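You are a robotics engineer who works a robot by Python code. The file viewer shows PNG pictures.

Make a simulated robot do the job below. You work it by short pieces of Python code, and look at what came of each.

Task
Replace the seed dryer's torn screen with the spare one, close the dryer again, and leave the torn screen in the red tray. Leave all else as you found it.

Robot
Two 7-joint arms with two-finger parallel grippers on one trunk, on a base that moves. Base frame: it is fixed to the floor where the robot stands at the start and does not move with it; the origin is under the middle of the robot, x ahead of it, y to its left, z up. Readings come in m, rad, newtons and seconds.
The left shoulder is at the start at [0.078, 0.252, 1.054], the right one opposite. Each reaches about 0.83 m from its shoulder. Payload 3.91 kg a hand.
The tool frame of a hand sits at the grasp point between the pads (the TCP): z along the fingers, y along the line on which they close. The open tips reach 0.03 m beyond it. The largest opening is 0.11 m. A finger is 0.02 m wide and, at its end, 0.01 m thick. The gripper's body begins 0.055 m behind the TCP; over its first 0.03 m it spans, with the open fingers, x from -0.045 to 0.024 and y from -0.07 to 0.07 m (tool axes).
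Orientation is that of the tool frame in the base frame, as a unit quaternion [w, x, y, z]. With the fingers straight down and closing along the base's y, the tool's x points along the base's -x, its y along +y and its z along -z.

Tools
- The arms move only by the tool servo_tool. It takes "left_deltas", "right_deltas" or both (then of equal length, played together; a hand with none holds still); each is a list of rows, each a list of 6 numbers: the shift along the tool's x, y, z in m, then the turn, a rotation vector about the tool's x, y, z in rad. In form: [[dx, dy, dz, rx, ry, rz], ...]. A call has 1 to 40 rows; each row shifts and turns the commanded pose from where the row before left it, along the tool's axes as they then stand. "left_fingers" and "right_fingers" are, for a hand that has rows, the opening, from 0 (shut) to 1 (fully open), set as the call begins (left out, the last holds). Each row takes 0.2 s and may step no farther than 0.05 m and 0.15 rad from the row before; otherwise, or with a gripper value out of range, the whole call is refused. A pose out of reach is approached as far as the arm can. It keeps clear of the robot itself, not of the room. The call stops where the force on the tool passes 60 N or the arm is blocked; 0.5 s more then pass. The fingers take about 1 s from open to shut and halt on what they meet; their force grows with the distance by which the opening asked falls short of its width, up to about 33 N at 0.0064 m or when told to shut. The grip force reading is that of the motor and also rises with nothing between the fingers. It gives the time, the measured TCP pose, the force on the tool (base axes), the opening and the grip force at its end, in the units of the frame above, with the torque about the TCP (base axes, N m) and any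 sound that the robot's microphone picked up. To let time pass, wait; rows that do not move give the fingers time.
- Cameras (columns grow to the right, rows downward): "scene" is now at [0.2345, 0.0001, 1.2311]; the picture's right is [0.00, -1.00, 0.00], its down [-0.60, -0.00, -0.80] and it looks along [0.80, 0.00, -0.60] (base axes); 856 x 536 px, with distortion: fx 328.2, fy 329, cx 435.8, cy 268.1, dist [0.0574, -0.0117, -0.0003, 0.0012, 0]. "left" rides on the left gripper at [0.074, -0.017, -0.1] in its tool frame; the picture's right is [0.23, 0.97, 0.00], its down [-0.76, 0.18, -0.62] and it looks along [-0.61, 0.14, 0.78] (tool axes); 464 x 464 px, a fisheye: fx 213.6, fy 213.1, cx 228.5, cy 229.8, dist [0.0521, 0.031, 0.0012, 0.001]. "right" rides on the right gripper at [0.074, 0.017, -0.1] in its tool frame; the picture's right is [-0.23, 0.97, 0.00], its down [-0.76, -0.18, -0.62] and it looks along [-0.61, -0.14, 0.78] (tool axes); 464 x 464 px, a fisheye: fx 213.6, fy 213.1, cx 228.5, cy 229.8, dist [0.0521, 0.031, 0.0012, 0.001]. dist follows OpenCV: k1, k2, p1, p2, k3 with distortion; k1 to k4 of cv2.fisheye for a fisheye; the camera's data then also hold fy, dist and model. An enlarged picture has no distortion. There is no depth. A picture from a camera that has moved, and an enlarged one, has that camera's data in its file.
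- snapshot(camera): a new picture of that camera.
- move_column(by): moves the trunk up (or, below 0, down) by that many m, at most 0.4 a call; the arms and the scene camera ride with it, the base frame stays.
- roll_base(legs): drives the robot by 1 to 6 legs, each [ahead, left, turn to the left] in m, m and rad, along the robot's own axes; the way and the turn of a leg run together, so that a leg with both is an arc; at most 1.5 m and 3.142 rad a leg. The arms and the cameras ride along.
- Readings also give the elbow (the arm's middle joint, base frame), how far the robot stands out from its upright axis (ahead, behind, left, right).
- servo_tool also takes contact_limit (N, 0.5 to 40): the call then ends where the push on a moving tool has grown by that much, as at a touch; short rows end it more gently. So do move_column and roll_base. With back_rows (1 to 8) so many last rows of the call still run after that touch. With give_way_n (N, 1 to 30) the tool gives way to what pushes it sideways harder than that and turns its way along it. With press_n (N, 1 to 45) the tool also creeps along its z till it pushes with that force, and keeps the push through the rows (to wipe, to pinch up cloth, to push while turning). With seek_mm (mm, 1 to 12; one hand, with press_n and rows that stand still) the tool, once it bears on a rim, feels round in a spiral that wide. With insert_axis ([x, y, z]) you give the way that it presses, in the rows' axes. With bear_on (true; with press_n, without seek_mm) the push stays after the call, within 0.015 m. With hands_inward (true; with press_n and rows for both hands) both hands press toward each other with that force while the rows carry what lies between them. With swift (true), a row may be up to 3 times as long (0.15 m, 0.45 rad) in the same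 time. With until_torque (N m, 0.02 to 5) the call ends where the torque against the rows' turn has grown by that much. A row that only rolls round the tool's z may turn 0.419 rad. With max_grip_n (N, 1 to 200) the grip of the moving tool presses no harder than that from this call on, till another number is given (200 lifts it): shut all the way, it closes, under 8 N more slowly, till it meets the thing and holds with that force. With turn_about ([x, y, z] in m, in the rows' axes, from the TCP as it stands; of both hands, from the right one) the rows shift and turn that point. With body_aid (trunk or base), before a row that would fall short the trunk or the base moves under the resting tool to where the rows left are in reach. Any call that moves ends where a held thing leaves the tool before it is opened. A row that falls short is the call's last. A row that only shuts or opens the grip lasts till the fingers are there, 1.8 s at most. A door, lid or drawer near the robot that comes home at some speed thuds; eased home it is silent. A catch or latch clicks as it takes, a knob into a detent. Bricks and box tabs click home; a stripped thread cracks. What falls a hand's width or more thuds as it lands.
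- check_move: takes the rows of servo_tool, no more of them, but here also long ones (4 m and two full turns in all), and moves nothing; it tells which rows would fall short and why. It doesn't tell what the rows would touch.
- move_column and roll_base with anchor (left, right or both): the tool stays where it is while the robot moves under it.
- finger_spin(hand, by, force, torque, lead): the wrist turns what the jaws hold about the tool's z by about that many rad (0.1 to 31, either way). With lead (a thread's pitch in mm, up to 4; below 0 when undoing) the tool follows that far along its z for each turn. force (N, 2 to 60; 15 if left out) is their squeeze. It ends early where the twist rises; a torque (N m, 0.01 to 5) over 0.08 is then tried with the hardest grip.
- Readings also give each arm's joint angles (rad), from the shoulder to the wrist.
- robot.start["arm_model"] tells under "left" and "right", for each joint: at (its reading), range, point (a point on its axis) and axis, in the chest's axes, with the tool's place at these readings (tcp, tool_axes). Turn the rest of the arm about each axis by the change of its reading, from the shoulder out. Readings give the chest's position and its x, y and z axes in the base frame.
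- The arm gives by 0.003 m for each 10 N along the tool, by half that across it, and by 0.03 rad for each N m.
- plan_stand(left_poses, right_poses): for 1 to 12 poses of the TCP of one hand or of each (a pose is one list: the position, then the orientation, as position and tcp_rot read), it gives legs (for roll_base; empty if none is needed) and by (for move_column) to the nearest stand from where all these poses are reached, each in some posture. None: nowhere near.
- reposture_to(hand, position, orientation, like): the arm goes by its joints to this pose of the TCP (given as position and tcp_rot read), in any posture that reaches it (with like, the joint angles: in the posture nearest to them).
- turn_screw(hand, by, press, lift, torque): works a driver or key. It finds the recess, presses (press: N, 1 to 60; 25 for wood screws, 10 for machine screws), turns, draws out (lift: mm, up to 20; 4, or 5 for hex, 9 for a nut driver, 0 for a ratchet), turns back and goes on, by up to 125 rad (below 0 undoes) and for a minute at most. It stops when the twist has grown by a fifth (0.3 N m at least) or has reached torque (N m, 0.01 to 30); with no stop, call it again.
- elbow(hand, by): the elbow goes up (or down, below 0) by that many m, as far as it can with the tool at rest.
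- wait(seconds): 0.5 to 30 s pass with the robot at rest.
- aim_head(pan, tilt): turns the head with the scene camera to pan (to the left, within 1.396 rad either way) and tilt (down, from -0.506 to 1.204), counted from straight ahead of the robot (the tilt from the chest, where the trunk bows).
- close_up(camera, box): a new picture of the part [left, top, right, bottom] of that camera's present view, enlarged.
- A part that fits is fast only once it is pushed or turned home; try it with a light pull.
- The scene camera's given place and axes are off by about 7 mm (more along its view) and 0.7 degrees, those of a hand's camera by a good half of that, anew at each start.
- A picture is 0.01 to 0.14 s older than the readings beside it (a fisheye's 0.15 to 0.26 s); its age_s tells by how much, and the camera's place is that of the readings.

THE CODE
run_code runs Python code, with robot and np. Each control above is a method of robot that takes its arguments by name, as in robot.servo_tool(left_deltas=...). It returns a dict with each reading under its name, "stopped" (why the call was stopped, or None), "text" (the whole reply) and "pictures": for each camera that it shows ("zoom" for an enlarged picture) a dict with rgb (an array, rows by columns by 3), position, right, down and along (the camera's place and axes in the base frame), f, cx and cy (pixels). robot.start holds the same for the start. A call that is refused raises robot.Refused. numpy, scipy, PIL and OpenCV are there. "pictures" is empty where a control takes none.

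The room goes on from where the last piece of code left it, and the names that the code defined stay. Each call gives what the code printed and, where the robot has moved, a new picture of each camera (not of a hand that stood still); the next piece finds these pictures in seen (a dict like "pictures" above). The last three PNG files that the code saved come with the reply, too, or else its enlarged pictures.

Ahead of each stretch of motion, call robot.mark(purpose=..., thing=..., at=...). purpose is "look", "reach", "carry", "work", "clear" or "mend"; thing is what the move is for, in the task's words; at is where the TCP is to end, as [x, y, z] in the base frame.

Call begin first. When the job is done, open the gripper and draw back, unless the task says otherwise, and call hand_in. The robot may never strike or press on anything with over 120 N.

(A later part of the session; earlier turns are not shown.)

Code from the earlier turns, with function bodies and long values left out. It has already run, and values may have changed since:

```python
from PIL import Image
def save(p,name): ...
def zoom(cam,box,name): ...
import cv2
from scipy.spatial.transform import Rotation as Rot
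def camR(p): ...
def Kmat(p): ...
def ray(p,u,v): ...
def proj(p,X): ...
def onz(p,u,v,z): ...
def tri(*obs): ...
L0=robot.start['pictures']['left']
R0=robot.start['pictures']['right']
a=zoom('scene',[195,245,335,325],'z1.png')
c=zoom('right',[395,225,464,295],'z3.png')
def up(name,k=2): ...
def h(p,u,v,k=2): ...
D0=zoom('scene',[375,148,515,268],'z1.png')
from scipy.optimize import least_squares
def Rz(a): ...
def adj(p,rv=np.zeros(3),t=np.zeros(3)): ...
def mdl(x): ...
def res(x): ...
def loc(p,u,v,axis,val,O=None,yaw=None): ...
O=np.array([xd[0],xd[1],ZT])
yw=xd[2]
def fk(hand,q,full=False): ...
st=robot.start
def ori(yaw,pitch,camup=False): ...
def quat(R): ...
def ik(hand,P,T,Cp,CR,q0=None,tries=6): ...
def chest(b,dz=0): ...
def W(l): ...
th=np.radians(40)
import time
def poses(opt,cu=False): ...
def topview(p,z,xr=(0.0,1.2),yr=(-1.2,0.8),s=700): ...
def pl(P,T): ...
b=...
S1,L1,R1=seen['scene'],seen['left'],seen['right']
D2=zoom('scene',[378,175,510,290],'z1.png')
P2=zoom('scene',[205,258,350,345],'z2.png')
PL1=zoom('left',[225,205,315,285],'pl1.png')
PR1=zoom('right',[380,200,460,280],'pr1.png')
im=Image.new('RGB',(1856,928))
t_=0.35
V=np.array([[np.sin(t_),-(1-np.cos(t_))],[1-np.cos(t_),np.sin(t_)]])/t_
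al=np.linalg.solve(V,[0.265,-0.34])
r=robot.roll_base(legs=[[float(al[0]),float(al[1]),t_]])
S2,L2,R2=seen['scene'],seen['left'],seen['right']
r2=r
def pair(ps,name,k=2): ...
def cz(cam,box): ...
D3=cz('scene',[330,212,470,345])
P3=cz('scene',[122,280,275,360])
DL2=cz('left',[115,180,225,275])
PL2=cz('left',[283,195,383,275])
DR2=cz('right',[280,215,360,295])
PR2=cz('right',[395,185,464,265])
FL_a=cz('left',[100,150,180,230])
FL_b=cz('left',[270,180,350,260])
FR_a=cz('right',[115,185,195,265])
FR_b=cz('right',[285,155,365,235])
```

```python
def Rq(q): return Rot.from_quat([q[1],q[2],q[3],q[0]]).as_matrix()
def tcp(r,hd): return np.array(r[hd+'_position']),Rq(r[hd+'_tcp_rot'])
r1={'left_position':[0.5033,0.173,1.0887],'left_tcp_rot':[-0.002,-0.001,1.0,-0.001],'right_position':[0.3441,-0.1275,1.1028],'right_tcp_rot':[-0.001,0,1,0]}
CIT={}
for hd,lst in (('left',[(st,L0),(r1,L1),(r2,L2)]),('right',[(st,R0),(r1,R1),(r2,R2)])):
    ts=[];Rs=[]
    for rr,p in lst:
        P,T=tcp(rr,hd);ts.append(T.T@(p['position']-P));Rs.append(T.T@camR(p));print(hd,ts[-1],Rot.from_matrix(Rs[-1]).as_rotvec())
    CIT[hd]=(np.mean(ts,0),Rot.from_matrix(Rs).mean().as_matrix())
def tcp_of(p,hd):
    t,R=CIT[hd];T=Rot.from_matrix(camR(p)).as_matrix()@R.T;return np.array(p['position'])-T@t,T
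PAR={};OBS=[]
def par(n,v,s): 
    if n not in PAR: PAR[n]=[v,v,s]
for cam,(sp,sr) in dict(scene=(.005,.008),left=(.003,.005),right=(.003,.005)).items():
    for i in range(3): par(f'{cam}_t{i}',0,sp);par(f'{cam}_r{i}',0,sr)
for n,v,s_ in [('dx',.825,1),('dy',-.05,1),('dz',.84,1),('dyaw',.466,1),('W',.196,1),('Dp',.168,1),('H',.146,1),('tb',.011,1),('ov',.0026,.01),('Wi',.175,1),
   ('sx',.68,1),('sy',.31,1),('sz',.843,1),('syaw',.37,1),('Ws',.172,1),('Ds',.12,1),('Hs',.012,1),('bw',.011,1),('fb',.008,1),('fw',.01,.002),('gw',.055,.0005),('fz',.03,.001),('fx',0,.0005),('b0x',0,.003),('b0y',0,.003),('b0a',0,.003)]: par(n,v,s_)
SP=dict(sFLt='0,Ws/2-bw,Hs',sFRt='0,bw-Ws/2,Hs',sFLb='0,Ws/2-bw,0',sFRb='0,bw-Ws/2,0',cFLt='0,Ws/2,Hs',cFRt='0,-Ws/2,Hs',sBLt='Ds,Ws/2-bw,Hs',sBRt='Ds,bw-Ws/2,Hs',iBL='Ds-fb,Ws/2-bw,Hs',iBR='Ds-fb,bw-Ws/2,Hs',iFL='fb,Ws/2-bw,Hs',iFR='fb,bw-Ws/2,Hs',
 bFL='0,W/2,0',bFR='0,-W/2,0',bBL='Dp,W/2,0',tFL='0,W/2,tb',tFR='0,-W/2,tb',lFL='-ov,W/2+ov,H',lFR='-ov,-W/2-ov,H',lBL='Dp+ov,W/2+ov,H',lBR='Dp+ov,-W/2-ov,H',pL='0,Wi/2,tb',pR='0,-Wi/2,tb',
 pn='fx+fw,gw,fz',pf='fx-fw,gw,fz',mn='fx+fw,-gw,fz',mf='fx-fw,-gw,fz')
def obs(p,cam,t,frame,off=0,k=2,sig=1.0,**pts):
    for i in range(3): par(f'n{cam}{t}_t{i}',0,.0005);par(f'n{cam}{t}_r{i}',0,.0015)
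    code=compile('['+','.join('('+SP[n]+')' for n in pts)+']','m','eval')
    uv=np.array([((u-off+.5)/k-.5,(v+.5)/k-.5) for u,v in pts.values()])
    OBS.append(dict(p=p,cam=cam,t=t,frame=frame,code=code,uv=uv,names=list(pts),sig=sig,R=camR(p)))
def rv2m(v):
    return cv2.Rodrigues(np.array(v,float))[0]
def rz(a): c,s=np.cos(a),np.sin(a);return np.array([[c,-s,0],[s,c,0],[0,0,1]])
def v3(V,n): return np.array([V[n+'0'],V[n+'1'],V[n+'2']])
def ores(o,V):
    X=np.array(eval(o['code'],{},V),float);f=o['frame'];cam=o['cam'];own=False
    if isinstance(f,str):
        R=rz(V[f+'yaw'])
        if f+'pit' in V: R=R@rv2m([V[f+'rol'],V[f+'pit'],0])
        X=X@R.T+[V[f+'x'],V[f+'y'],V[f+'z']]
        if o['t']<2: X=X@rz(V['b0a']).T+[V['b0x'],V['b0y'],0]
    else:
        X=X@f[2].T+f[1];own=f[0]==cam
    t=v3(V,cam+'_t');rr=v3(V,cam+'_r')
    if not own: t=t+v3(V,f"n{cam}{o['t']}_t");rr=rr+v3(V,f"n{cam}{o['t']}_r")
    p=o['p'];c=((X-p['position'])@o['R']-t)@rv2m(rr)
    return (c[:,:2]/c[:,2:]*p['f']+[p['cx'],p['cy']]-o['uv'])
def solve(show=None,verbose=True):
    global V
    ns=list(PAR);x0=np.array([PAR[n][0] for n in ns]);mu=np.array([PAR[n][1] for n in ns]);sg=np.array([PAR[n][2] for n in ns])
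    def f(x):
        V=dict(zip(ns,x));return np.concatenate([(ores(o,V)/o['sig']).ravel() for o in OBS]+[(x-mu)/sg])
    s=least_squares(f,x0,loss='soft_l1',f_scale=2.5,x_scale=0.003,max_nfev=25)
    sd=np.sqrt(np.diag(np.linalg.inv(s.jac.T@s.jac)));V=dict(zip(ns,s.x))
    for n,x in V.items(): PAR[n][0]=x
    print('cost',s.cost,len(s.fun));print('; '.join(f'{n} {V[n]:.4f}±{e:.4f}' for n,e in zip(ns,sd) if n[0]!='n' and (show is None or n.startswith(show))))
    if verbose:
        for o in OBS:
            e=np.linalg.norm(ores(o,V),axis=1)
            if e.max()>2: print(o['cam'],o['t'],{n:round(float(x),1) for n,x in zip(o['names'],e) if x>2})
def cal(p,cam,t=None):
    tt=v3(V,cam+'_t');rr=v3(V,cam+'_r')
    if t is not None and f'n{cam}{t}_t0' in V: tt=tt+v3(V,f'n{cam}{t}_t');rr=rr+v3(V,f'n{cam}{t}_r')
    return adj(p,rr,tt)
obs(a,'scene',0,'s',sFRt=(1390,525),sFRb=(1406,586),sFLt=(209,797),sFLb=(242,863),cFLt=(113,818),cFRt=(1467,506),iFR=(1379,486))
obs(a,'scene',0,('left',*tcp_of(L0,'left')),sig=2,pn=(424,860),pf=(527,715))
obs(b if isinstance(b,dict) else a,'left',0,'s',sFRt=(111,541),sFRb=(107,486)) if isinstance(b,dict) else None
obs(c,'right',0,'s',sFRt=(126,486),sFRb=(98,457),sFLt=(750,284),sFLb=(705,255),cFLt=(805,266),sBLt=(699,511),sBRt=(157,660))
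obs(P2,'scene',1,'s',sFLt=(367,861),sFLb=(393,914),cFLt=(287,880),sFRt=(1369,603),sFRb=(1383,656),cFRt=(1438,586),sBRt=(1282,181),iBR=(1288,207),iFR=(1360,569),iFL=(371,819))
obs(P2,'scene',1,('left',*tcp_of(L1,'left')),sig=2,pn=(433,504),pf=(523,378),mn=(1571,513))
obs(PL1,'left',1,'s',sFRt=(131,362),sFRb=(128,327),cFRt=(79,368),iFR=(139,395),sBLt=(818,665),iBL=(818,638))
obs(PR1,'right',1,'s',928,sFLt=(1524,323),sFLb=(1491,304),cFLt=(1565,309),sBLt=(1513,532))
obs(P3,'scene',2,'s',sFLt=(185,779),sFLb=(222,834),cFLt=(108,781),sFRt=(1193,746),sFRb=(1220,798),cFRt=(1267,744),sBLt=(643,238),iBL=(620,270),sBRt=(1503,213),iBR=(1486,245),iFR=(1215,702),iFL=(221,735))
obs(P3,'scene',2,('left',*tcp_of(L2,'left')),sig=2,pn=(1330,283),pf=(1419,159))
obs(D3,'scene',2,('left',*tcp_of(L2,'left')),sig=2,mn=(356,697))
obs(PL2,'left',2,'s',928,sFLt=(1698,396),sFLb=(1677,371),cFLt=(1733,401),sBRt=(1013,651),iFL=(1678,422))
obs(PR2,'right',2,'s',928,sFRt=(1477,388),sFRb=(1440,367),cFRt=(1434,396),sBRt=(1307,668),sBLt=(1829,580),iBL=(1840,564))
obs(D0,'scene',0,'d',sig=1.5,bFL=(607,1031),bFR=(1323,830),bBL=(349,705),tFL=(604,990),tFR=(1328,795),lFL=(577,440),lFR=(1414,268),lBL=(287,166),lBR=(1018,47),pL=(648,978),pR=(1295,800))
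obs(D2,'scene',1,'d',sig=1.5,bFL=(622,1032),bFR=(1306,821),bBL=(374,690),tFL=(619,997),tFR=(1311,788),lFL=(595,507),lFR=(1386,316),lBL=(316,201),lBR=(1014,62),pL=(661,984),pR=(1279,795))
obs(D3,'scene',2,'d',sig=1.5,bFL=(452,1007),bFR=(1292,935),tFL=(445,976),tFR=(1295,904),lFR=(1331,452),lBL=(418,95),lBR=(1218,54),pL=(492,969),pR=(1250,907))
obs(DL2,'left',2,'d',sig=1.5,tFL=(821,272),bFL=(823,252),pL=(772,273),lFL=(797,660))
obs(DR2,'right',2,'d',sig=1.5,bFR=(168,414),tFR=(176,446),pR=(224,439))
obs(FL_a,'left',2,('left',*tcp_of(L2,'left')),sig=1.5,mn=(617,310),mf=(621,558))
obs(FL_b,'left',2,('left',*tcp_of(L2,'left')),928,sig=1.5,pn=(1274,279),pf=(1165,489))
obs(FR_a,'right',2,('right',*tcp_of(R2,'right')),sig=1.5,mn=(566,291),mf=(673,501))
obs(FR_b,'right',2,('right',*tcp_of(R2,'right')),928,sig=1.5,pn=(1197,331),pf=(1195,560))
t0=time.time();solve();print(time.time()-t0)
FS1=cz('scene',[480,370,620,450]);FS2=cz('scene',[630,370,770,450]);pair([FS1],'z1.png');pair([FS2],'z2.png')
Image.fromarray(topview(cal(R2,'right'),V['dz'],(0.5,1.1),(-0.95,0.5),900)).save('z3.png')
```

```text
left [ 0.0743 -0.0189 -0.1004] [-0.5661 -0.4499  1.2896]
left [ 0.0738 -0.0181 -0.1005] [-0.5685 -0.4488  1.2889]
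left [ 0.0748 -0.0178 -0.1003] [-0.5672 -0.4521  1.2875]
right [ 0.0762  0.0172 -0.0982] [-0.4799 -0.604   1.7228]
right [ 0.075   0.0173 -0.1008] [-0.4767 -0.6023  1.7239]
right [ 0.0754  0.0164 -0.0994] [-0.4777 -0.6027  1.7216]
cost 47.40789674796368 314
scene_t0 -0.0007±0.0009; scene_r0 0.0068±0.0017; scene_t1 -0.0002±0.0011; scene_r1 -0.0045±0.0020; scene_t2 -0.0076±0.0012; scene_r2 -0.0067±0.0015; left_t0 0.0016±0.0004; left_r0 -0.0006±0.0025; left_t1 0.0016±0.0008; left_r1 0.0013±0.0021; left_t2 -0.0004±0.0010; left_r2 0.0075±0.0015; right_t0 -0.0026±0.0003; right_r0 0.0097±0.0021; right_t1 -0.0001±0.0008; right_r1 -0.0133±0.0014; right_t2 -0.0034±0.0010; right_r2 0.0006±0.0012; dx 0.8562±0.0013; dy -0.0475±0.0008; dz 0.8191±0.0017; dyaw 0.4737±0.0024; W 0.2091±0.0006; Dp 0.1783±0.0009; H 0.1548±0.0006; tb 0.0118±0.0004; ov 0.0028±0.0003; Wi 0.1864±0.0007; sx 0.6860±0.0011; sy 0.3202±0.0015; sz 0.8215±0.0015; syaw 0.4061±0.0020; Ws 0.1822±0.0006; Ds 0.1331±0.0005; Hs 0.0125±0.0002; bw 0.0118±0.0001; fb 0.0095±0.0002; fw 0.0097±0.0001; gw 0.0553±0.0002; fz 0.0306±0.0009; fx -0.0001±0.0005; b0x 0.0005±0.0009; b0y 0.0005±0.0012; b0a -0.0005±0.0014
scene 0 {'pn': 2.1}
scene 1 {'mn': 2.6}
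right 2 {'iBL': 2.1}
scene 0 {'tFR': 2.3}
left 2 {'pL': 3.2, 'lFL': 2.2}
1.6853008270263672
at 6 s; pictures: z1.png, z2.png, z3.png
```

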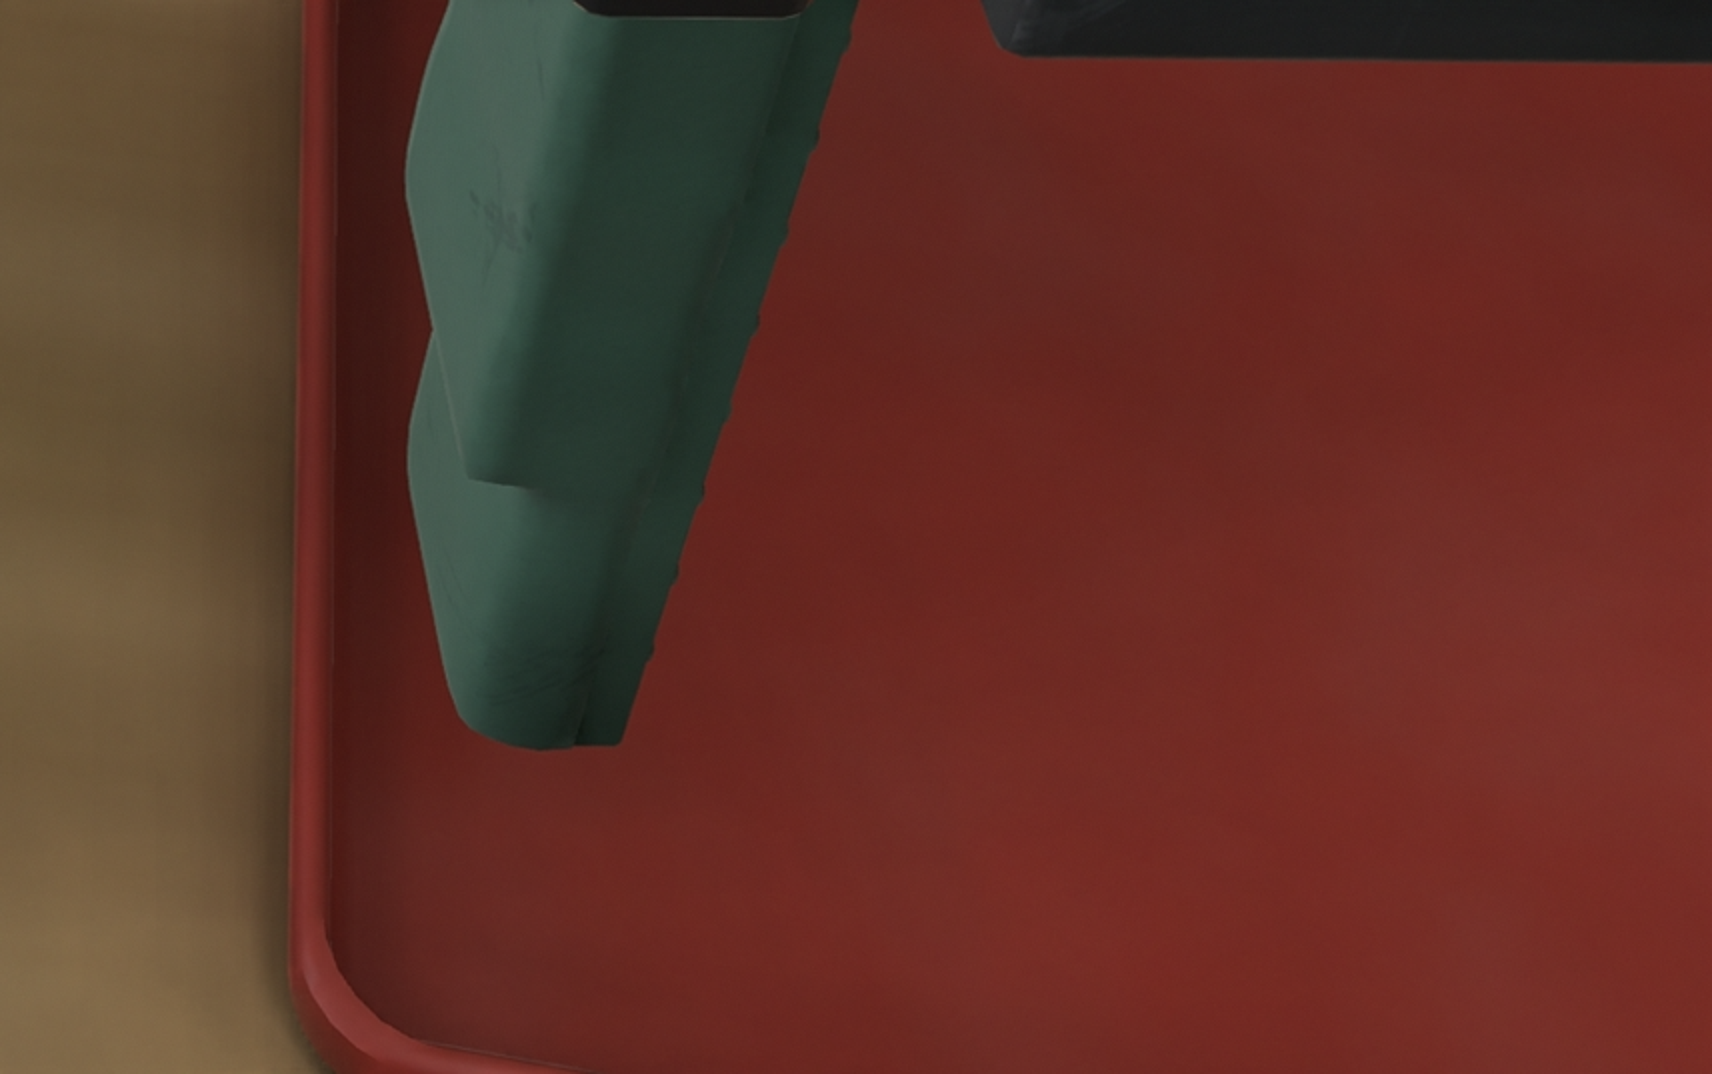

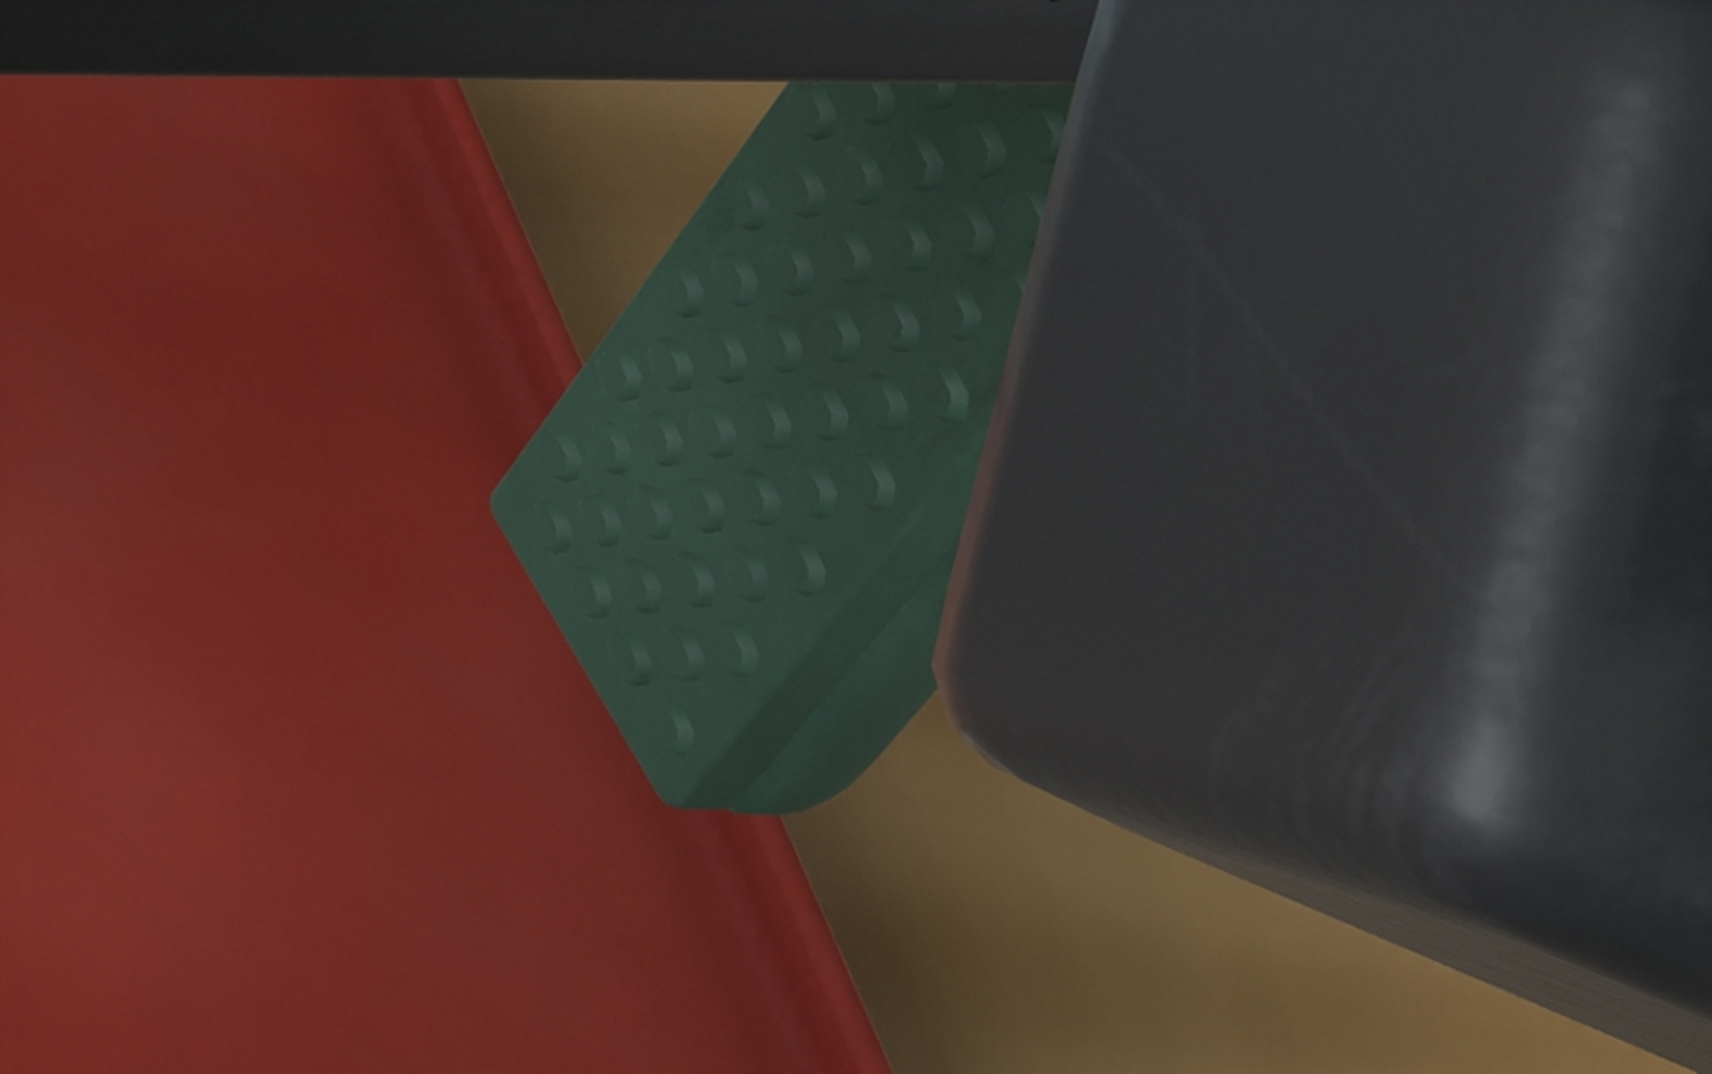

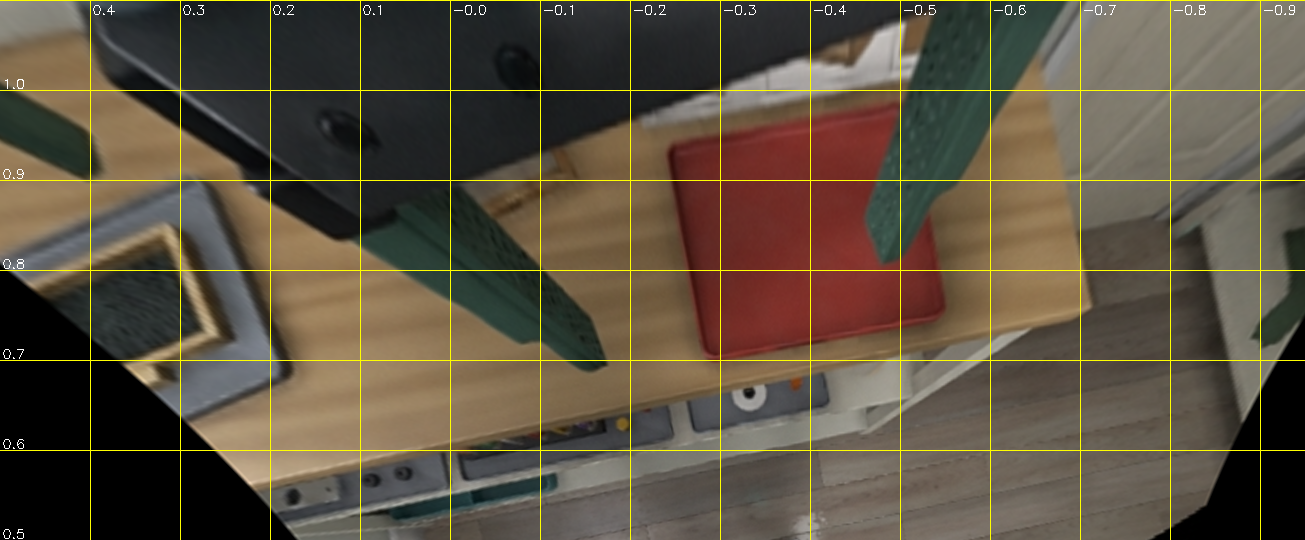

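```python
obs(FS1,'scene',2,('right',*tcp_of(R2,'right')),sig=3,pn=(622,746))
obs(FS2,'scene',2,('right',*tcp_of(R2,'right')),sig=3,mn=(667,806),mf=(487,502))
for n,v,s_ in [('kx',.089,1),('ky',0,1),('kh',.022,1),('hx',-.009,1),('hy',0,1),('hz',.128,1),('hw',.038,1),('hh',.017,1),('px',.009,1),('tx',.017,1),('t1y',0,1),('t1z',.04,1),('t2y',0,1),('t2z',.08,1),('ftx',.037,1),('f1z',.04,1),('f2z',.08,1),('td',.019,1),('tt',.013,1),('tw',.025,1),('tbz',.001,1)]: par(n,v,s_)
SP.update(kb='kx,ky,H',kt='kx,ky,H+kh',hTL='hx,hy+hw/2,hz',hTR='hx,hy-hw/2,hz',hBL='hx,hy+hw/2,hz-hh',hBR='hx,hy-hw/2,hz-hh',hKL='px,hy+hw/2,hz',hKR='px,hy-hw/2,hz',
  f1L='ftx,t1y+Ws/2-bw,f1z',f1R='ftx,t1y-Ws/2+bw,f1z',f2L='ftx,t2y+Ws/2-bw,f2z',f2R='ftx,t2y-Ws/2+bw,f2z',
  tTL='-td,tw/2,tt',tTR='-td,-tw/2,tt',tBL='-td,tw/2,tbz',tBR='-td,-tw/2,tbz')
obs(D0,'scene',0,'d',sig=2,kb=(829,208),kt=(830,120),hTL=(954,486),hTR=(1104,456),hBL=(953,553),hBR=(1100,520),hKL=(916,455),hKR=(1065,425),f1R=(1186,654),f2R=(1198,516))
obs(D2,'scene',1,'d',sig=2,kb=(833,249),kt=(834,173),hTL=(948,533),hTR=(1091,500),hBL=(948,595),hBR=(1087,560),hKL=(914,500),hKR=(1055,467),f1R=(1175,657),f2R=(1186,531))
obs(D3,'scene',2,'d',sig=2,kb=(830,246),kt=(825,177),hTL=(755,605),hTR=(940,594),hBL=(762,661),hBR=(941,648),hKL=(757,554),hKR=(935,543),f1R=(1179,730),f2R=(1183,608),f1L=(545,777),f2L=(522,657))
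obs(DL2,'left',2,'d',sig=2,hTL=(341,506),hTR=(143,494),hBL=(369,456),hKL=(356,577),hKR=(155,564))
obs(P3,'scene',2,'s',sig=2,tTL=(545,846),tTR=(718,842),tBL=(584,900),tBR=(753,894))
obs(P2,'scene',1,'s',sig=2,tTL=(801,815),tTR=(980,772),tBL=(825,869),tBR=(998,822))
obs(PL2,'left',2,'s',928,sig=2,tTL=(1521,317),tTR=(1433,307),tBL=(1500,290),tBR=(1415,281))
solve()
def setframe():
    global O,yw
    O=np.array([V['dx'],V['dy'],V['dz']]);yw=V['dyaw']
setframe()
def ori3(y,p,rl=0): return ori(y,p)@rz(rl)
def pose6(P,T,like):
    s=least_squares(lambda a:Rot.from_matrix(ori3(*a).T@T).as_rotvec().tolist()+list(1e-4*(a-np.array(like))),like)
    return np.r_[P,s.x]
def path(ws,n=None,v=0.036,w=0.11,blend=0.25):
    ws=np.array(ws,float);d=np.diff(ws,axis=0)
    L=np.maximum(np.linalg.norm(d[:,:3],axis=1)/v,np.linalg.norm(d[:,3:],axis=1)/w)+1e-6;s=np.r_[0,np.cumsum(L)]
    if n is None: n=int(np.ceil(s[-1]))+2
    def at(x): return np.array([np.interp(x,s,ws[:,j]) for j in range(6)])
    def atb(x):
        for i in range(1,len(ws)-1):
            b=blend*min(L[i-1],L[i])
            if abs(x-s[i])<b:
                u=(x-s[i]+b)/(2*b);return (1-u)**2*at(s[i]-b)+2*u*(1-u)*ws[i]+u*u*at(s[i]+b)
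        return at(x)
    k=np.arange(n)+.5;ramp=min(3,n/2);sp=np.minimum(1,np.minimum(k,n-k)/ramp);u=np.r_[0,np.cumsum(sp)]/sp.sum()
    return [atb(x*s[-1]) for x in u]
def rows(ps):
    out=[]
    for p,q in zip(ps[:-1],ps[1:]):
        A,B=ori3(*p[3:]),ori3(*q[3:]);out.append([float(x) for x in np.r_[A.T@(q[:3]-p[:3]),Rot.from_matrix(A.T@B).as_rotvec()]])
    return out
LIKE={'left':[.35,np.pi/2,0],'right':[.35,np.pi/2,0]}
def now(hd):
    p=robot.snapshot(camera=hd)['pictures'][hd];q=pose6(*tcp_of(p,hd),LIKE[hd]);return q
def grasp(pt,y,p,rl,d): return np.r_[np.array(pt)-ori3(y,p,rl)[:,2]*d,y,p,rl]
def sh(q,dl=(0,0,0),yaw=None): q=q.copy();q[:3]+=rz(yw if yaw is None else yaw)@np.array(dl,float);return q
def back(q,d): q=q.copy();q[:3]-=ori3(*q[3:])[:,2]*d;return q
gK=grasp(W([V['kx'],V['ky'],V['H']+.017]),0.72,th,0,0.020)
preK=sh(back(gK,0.05),(0,0,.005))
waitL=np.r_[W([-.12,.20,.21]),yw-.35,th,-np.pi]
qL,qR=now('left'),now('right');print(qL,qR)
rl_=rows(path([qL,waitL],n=27));rr_=rows(path([qR,preK],n=27))
print(np.abs(np.linalg.norm(np.array(rl_)[:,3:],axis=1)).max())
print(robot.check_move(left_deltas=rl_,right_deltas=rr_)['text'])
putK=grasp([.742,-.138,V['dz']+.033],0.446,th,0,.02)
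print(robot.check_move(right_deltas=rows([qR,preK,gK,sh(gK,(0,0,.04)),sh(putK,(0,0,.18)),putK]),left_deltas=rows([qL,(qL+waitL)/2,waitL,waitL,waitL,waitL]))['text'])
```

```text
cost 59.30942546507411 439
scene_t0 -0.0001±0.0007; scene_r0 0.0073±0.0016; scene_t1 0.0002±0.0010; scene_r1 -0.0041±0.0015; scene_t2 -0.0094±0.0009; scene_r2 -0.0058±0.0012; left_t0 0.0017±0.0004; left_r0 -0.0003±0.0024; left_t1 0.0017±0.0008; left_r1 0.0011±0.0019; left_t2 -0.0013±0.0009; left_r2 0.0081±0.0014; right_t0 -0.0026±0.0003; right_r0 0.0106±0.0020; right_t1 0.0001±0.0008; right_r1 -0.0136±0.0013; right_t2 -0.0042±0.0009; right_r2 0.0011±0.0011; dx 0.8556±0.0011; dy -0.0483±0.0006; dz 0.8194±0.0016; dyaw 0.4720±0.0017; W 0.2094±0.0006; Dp 0.1786±0.0008; H 0.1552±0.0005; tb 0.0119±0.0004; ov 0.0029±0.0003; Wi 0.1866±0.0007; sx 0.6858±0.0009; sy 0.3204±0.0013; sz 0.8215±0.0014; syaw 0.4050±0.0014; Ws 0.1827±0.0005; Ds 0.1334±0.0004; Hs 0.0125±0.0002; bw 0.0118±0.0001; fb 0.0095±0.0002; fw 0.0097±0.0001; gw 0.0557±0.0002; fz 0.0308±0.0010; fx -0.0001±0.0005; b0x 0.0007±0.0009; b0y 0.0002±0.0012; b0a -0.0004±0.0013; kx 0.0921±0.0011; ky -0.0010±0.0006; kh 0.0215±0.0008; hx -0.0095±0.0008; hy -0.0003±0.0004; hz 0.1288±0.0008; hw 0.0391±0.0004; hh 0.0164±0.0005; px 0.0083±0.0009; tx 0.0170±1.0000; t1y -0.0004±0.0006; t1z 0.0400±1.0000; t2y -0.0004±0.0006; t2z 0.0800±1.0000; ftx 0.0354±0.0011; f1z 0.0412±0.0011; f2z 0.0811±0.0010; td 0.0167±0.0003; tt 0.0124±0.0005; tw 0.0270±0.0004; tbz -0.0003±0.0005
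scene 1 {'mn': 2.5}
right 2 {'iBL': 2.3}
scene 0 {'tFR': 2.4}
left 2 {'pL': 3.2, 'lFL': 2.1}
scene 2 {'pn': 2.1}
scene 0 {'kt': 2.0}
scene 2 {'kb': 2.2, 'kt': 2.5}
left 2 {'hTL': 2.6, 'hTR': 3.1}
[ 0.6724 -0.0049  1.0898  1.3816  1.5719  1.0295] [ 0.6257 -0.341   1.1044  1.15    1.5714  0.8012]
0.14685039626047747
every row is in reach
every row is in reach
at 6 s; pictures: scene
```

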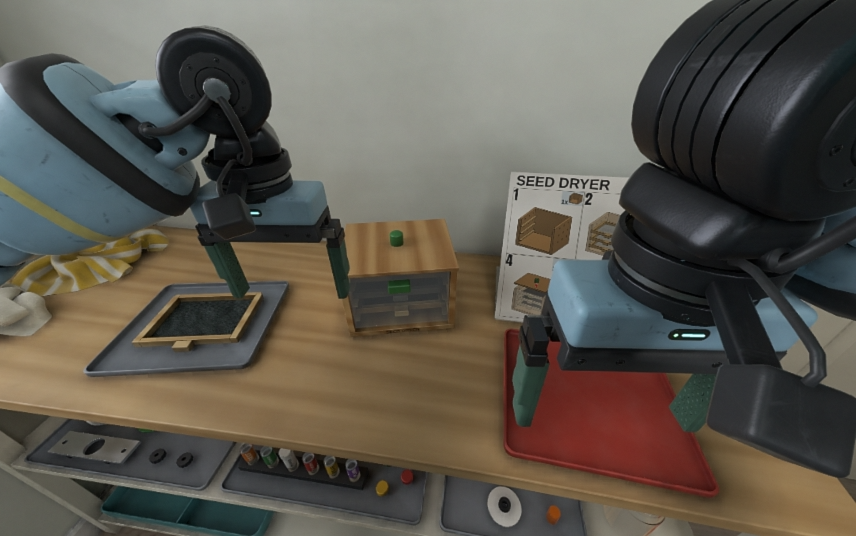

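```python
for q in (qL,qR): q[3]-=q[5];q[5]=0
CMD={'left':qL,'right':qR}
def brief(r,hds=('left','right')):
    print('t',r['time'],'stopped',r['stopped'])
    for hd in hds: print(' ',hd,r[hd+'_position'],'F',r[hd+'_contact_force'],'T',r[hd+'_wrist_torque'],'w',r[hd+'_gripper_width'],'g',r[hd+'_gripper_force'],'q',r[hd+'_joint angles'],'el',r[hd+'_elbow'])
    ex=[l for l in r['text'].split('\n') if not l.startswith(('time','left_','right_','trunk','robot x','stands','chest','head'))]
    if ex: print(ex)
def go(left=None,right=None,lf=None,rf=None,n=None,v=0.036,w=0.11,blend=0.25,**kw):
    global last
    tg={k:x for k,x in (('left',left),('right',right)) if x is not None}
    if n is None: n=max(len(path([CMD[k]]+x,v=v,w=w))-1 for k,x in tg.items())
    args={k+'_deltas':rows(path([CMD[k]]+x,n=n,v=v,w=w,blend=blend)) for k,x in tg.items()}
    if lf is not None: args['left_fingers']=lf
    if rf is not None: args['right_fingers']=rf
    last=robot.servo_tool(**args,**kw);brief(last,list(tg))
    for k,x in tg.items():
        LIKE[k]=x[-1][3:];m=now(k);print('  ',k,'meas',m,'err',m-x[-1]);CMD[k]=x[-1].copy() if not last['stopped'] else m
    return last
gK=grasp(W([.0905,-.0005,V['H']+.017]),0.72,th,0,0.020)
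preK=sh(back(gK,0.05),(0,0,.005))
go(left=[waitL],right=[preK],lf=0.45,rf=0.55,n=27)
KZ=cz('right',[140,170,340,300]);pair([KZ,cz('left',[30,60,260,290])],'z1.png')
```

```text
t 11.4 stopped None
  left [0.6573, 0.075, 1.0307] F [0.0, -0.5, 0.3] T [0.0, -0.03, -0.02] w 0.0491 g 0.1 q [1.826, 1.176, -1.25, 2.32, -2.262, 1.182, 0.995] el [0.2764, 0.2461, 1.1081]
  right [0.8957, -0.0435, 1.0406] F [0.9, -0.7, -0.5] T [0.0, 0.02, 0.02] w 0.0603 g 0.0 q [2.105, 0.093, -1.566, 1.194, -2.178, 0.99, -2.22] el [0.7209, -0.442, 1.1529]
["left joints allow a turn about the tool's z of: [4.189, -2.094]", "right joints allow a turn about the tool's z of: [5.76, -0.873]"]
   left meas [ 0.6587  0.0728  1.0297  0.1234  0.6954 -3.1401] err [ 0.001  -0.0024  0.0003  0.0015 -0.0027  0.0015]
   right meas [ 0.8954 -0.0427  1.0416  0.7219  0.6987 -0.0035] err [-0.0007  0.0003  0.      0.0019  0.0006 -0.0035]
at 11 s; pictures: scene, right, left, z1.png
```

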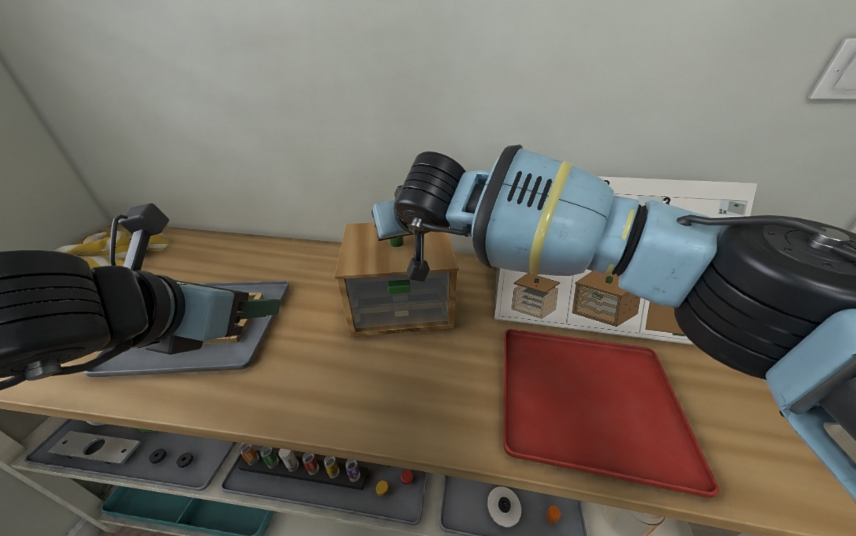

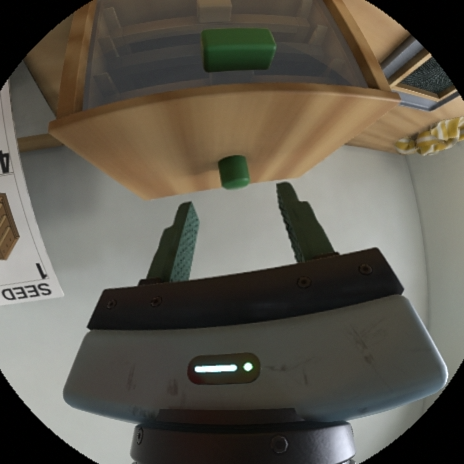

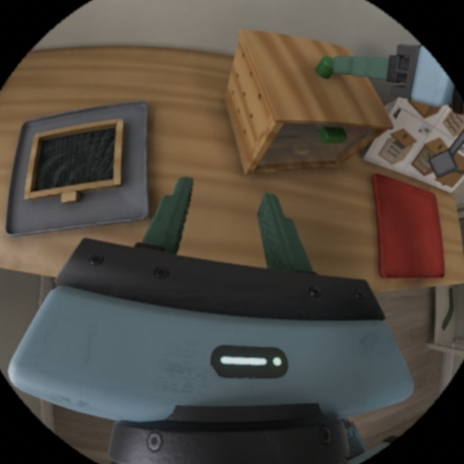

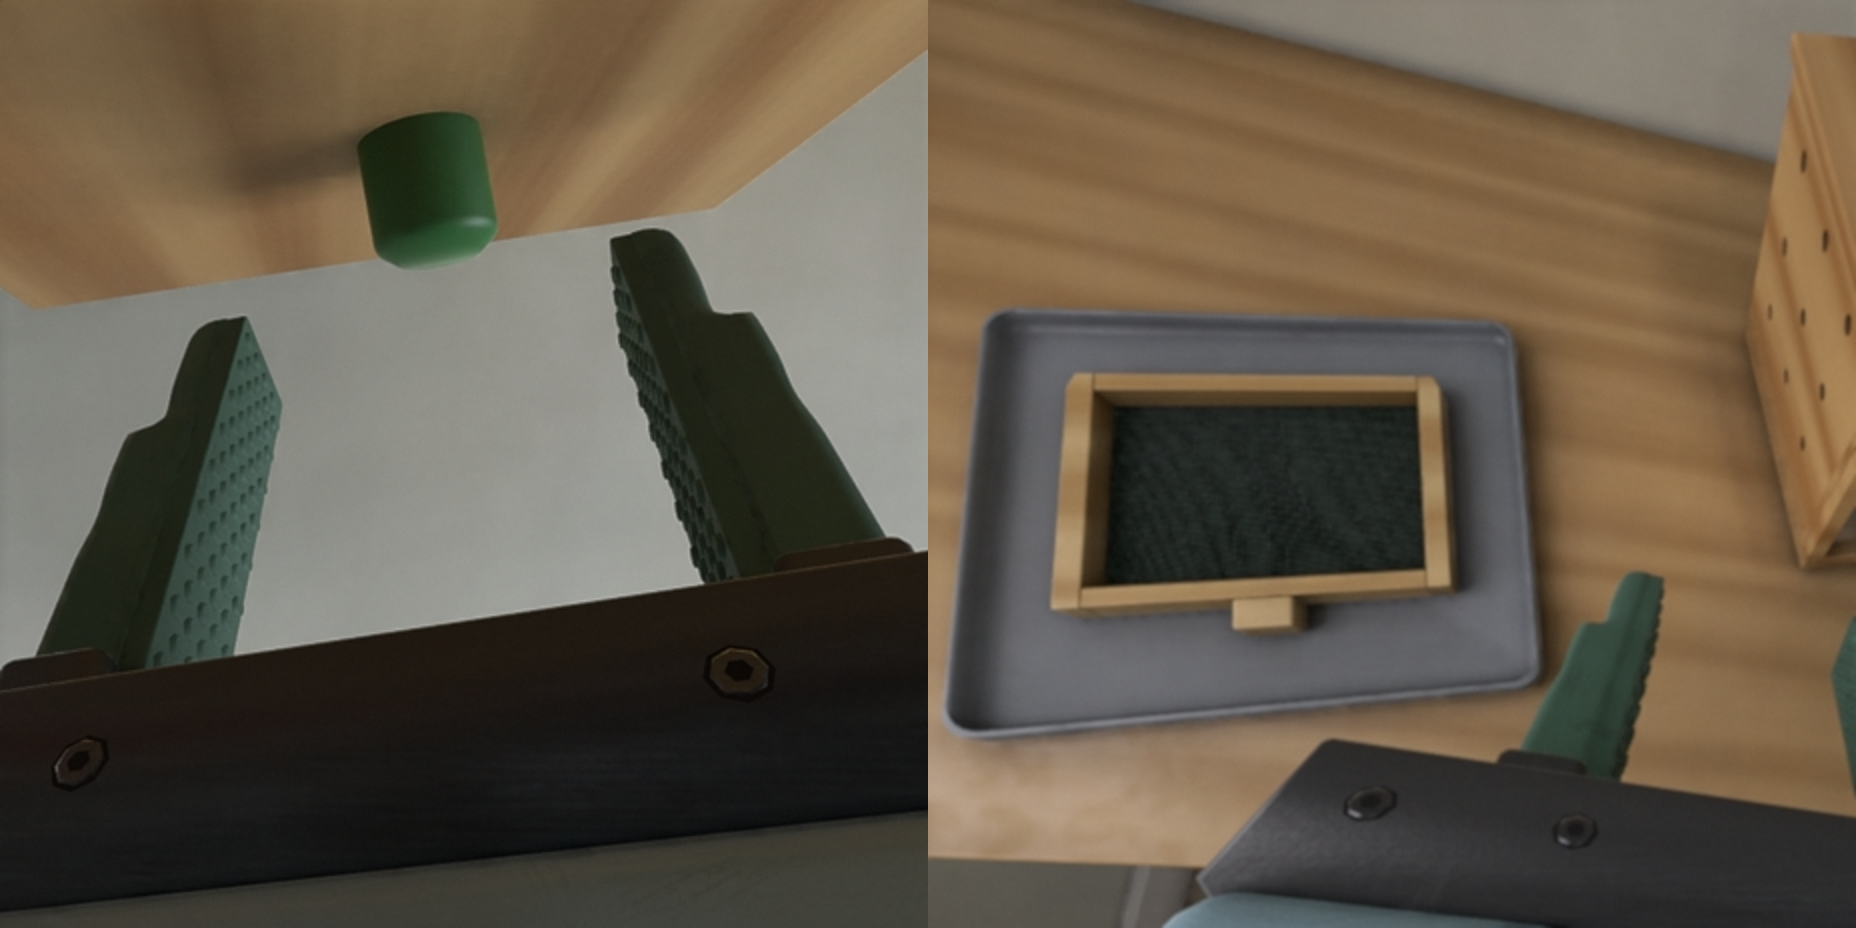

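```python
old=dict(CIT)
CIT={'left':(np.array([.074,-.017,-.1002]),old['left'][1]),'right':(np.array([.074,.017,-.1002]),old['right'][1])}
for o in OBS:
    f=o['frame']
    if not isinstance(f,str): o['frame']=(f[0],f[1]+f[2]@(old[f[0]][0]-CIT[f[0]][0]),f[2])
print(now('left')-CMD['left'],now('right')-CMD['right'])
PL3=cz('left',[20,110,135,210]);DL3=cz('left',[222,22,398,185]);pair([PL3,DL3],'z1.png')
DR3a=cz('right',[35,60,175,210]);DR3b=cz('right',[290,50,420,190]);pair([DR3a,DR3b],'z2.png')
DR3c=cz('right',[190,0,290,90]);DL3b=cz('left',[238,105,358,185]);pair([DR3c,DL3b],'z3.png')
R3=seen['right']
```

```text
[ 0.0009 -0.0012  0.0006  0.0015 -0.0027  0.0015] [-0.001  -0.     -0.0017  0.0019  0.0006 -0.0035]
at 11 s; pictures: z1.png, z2.png, z3.png
```

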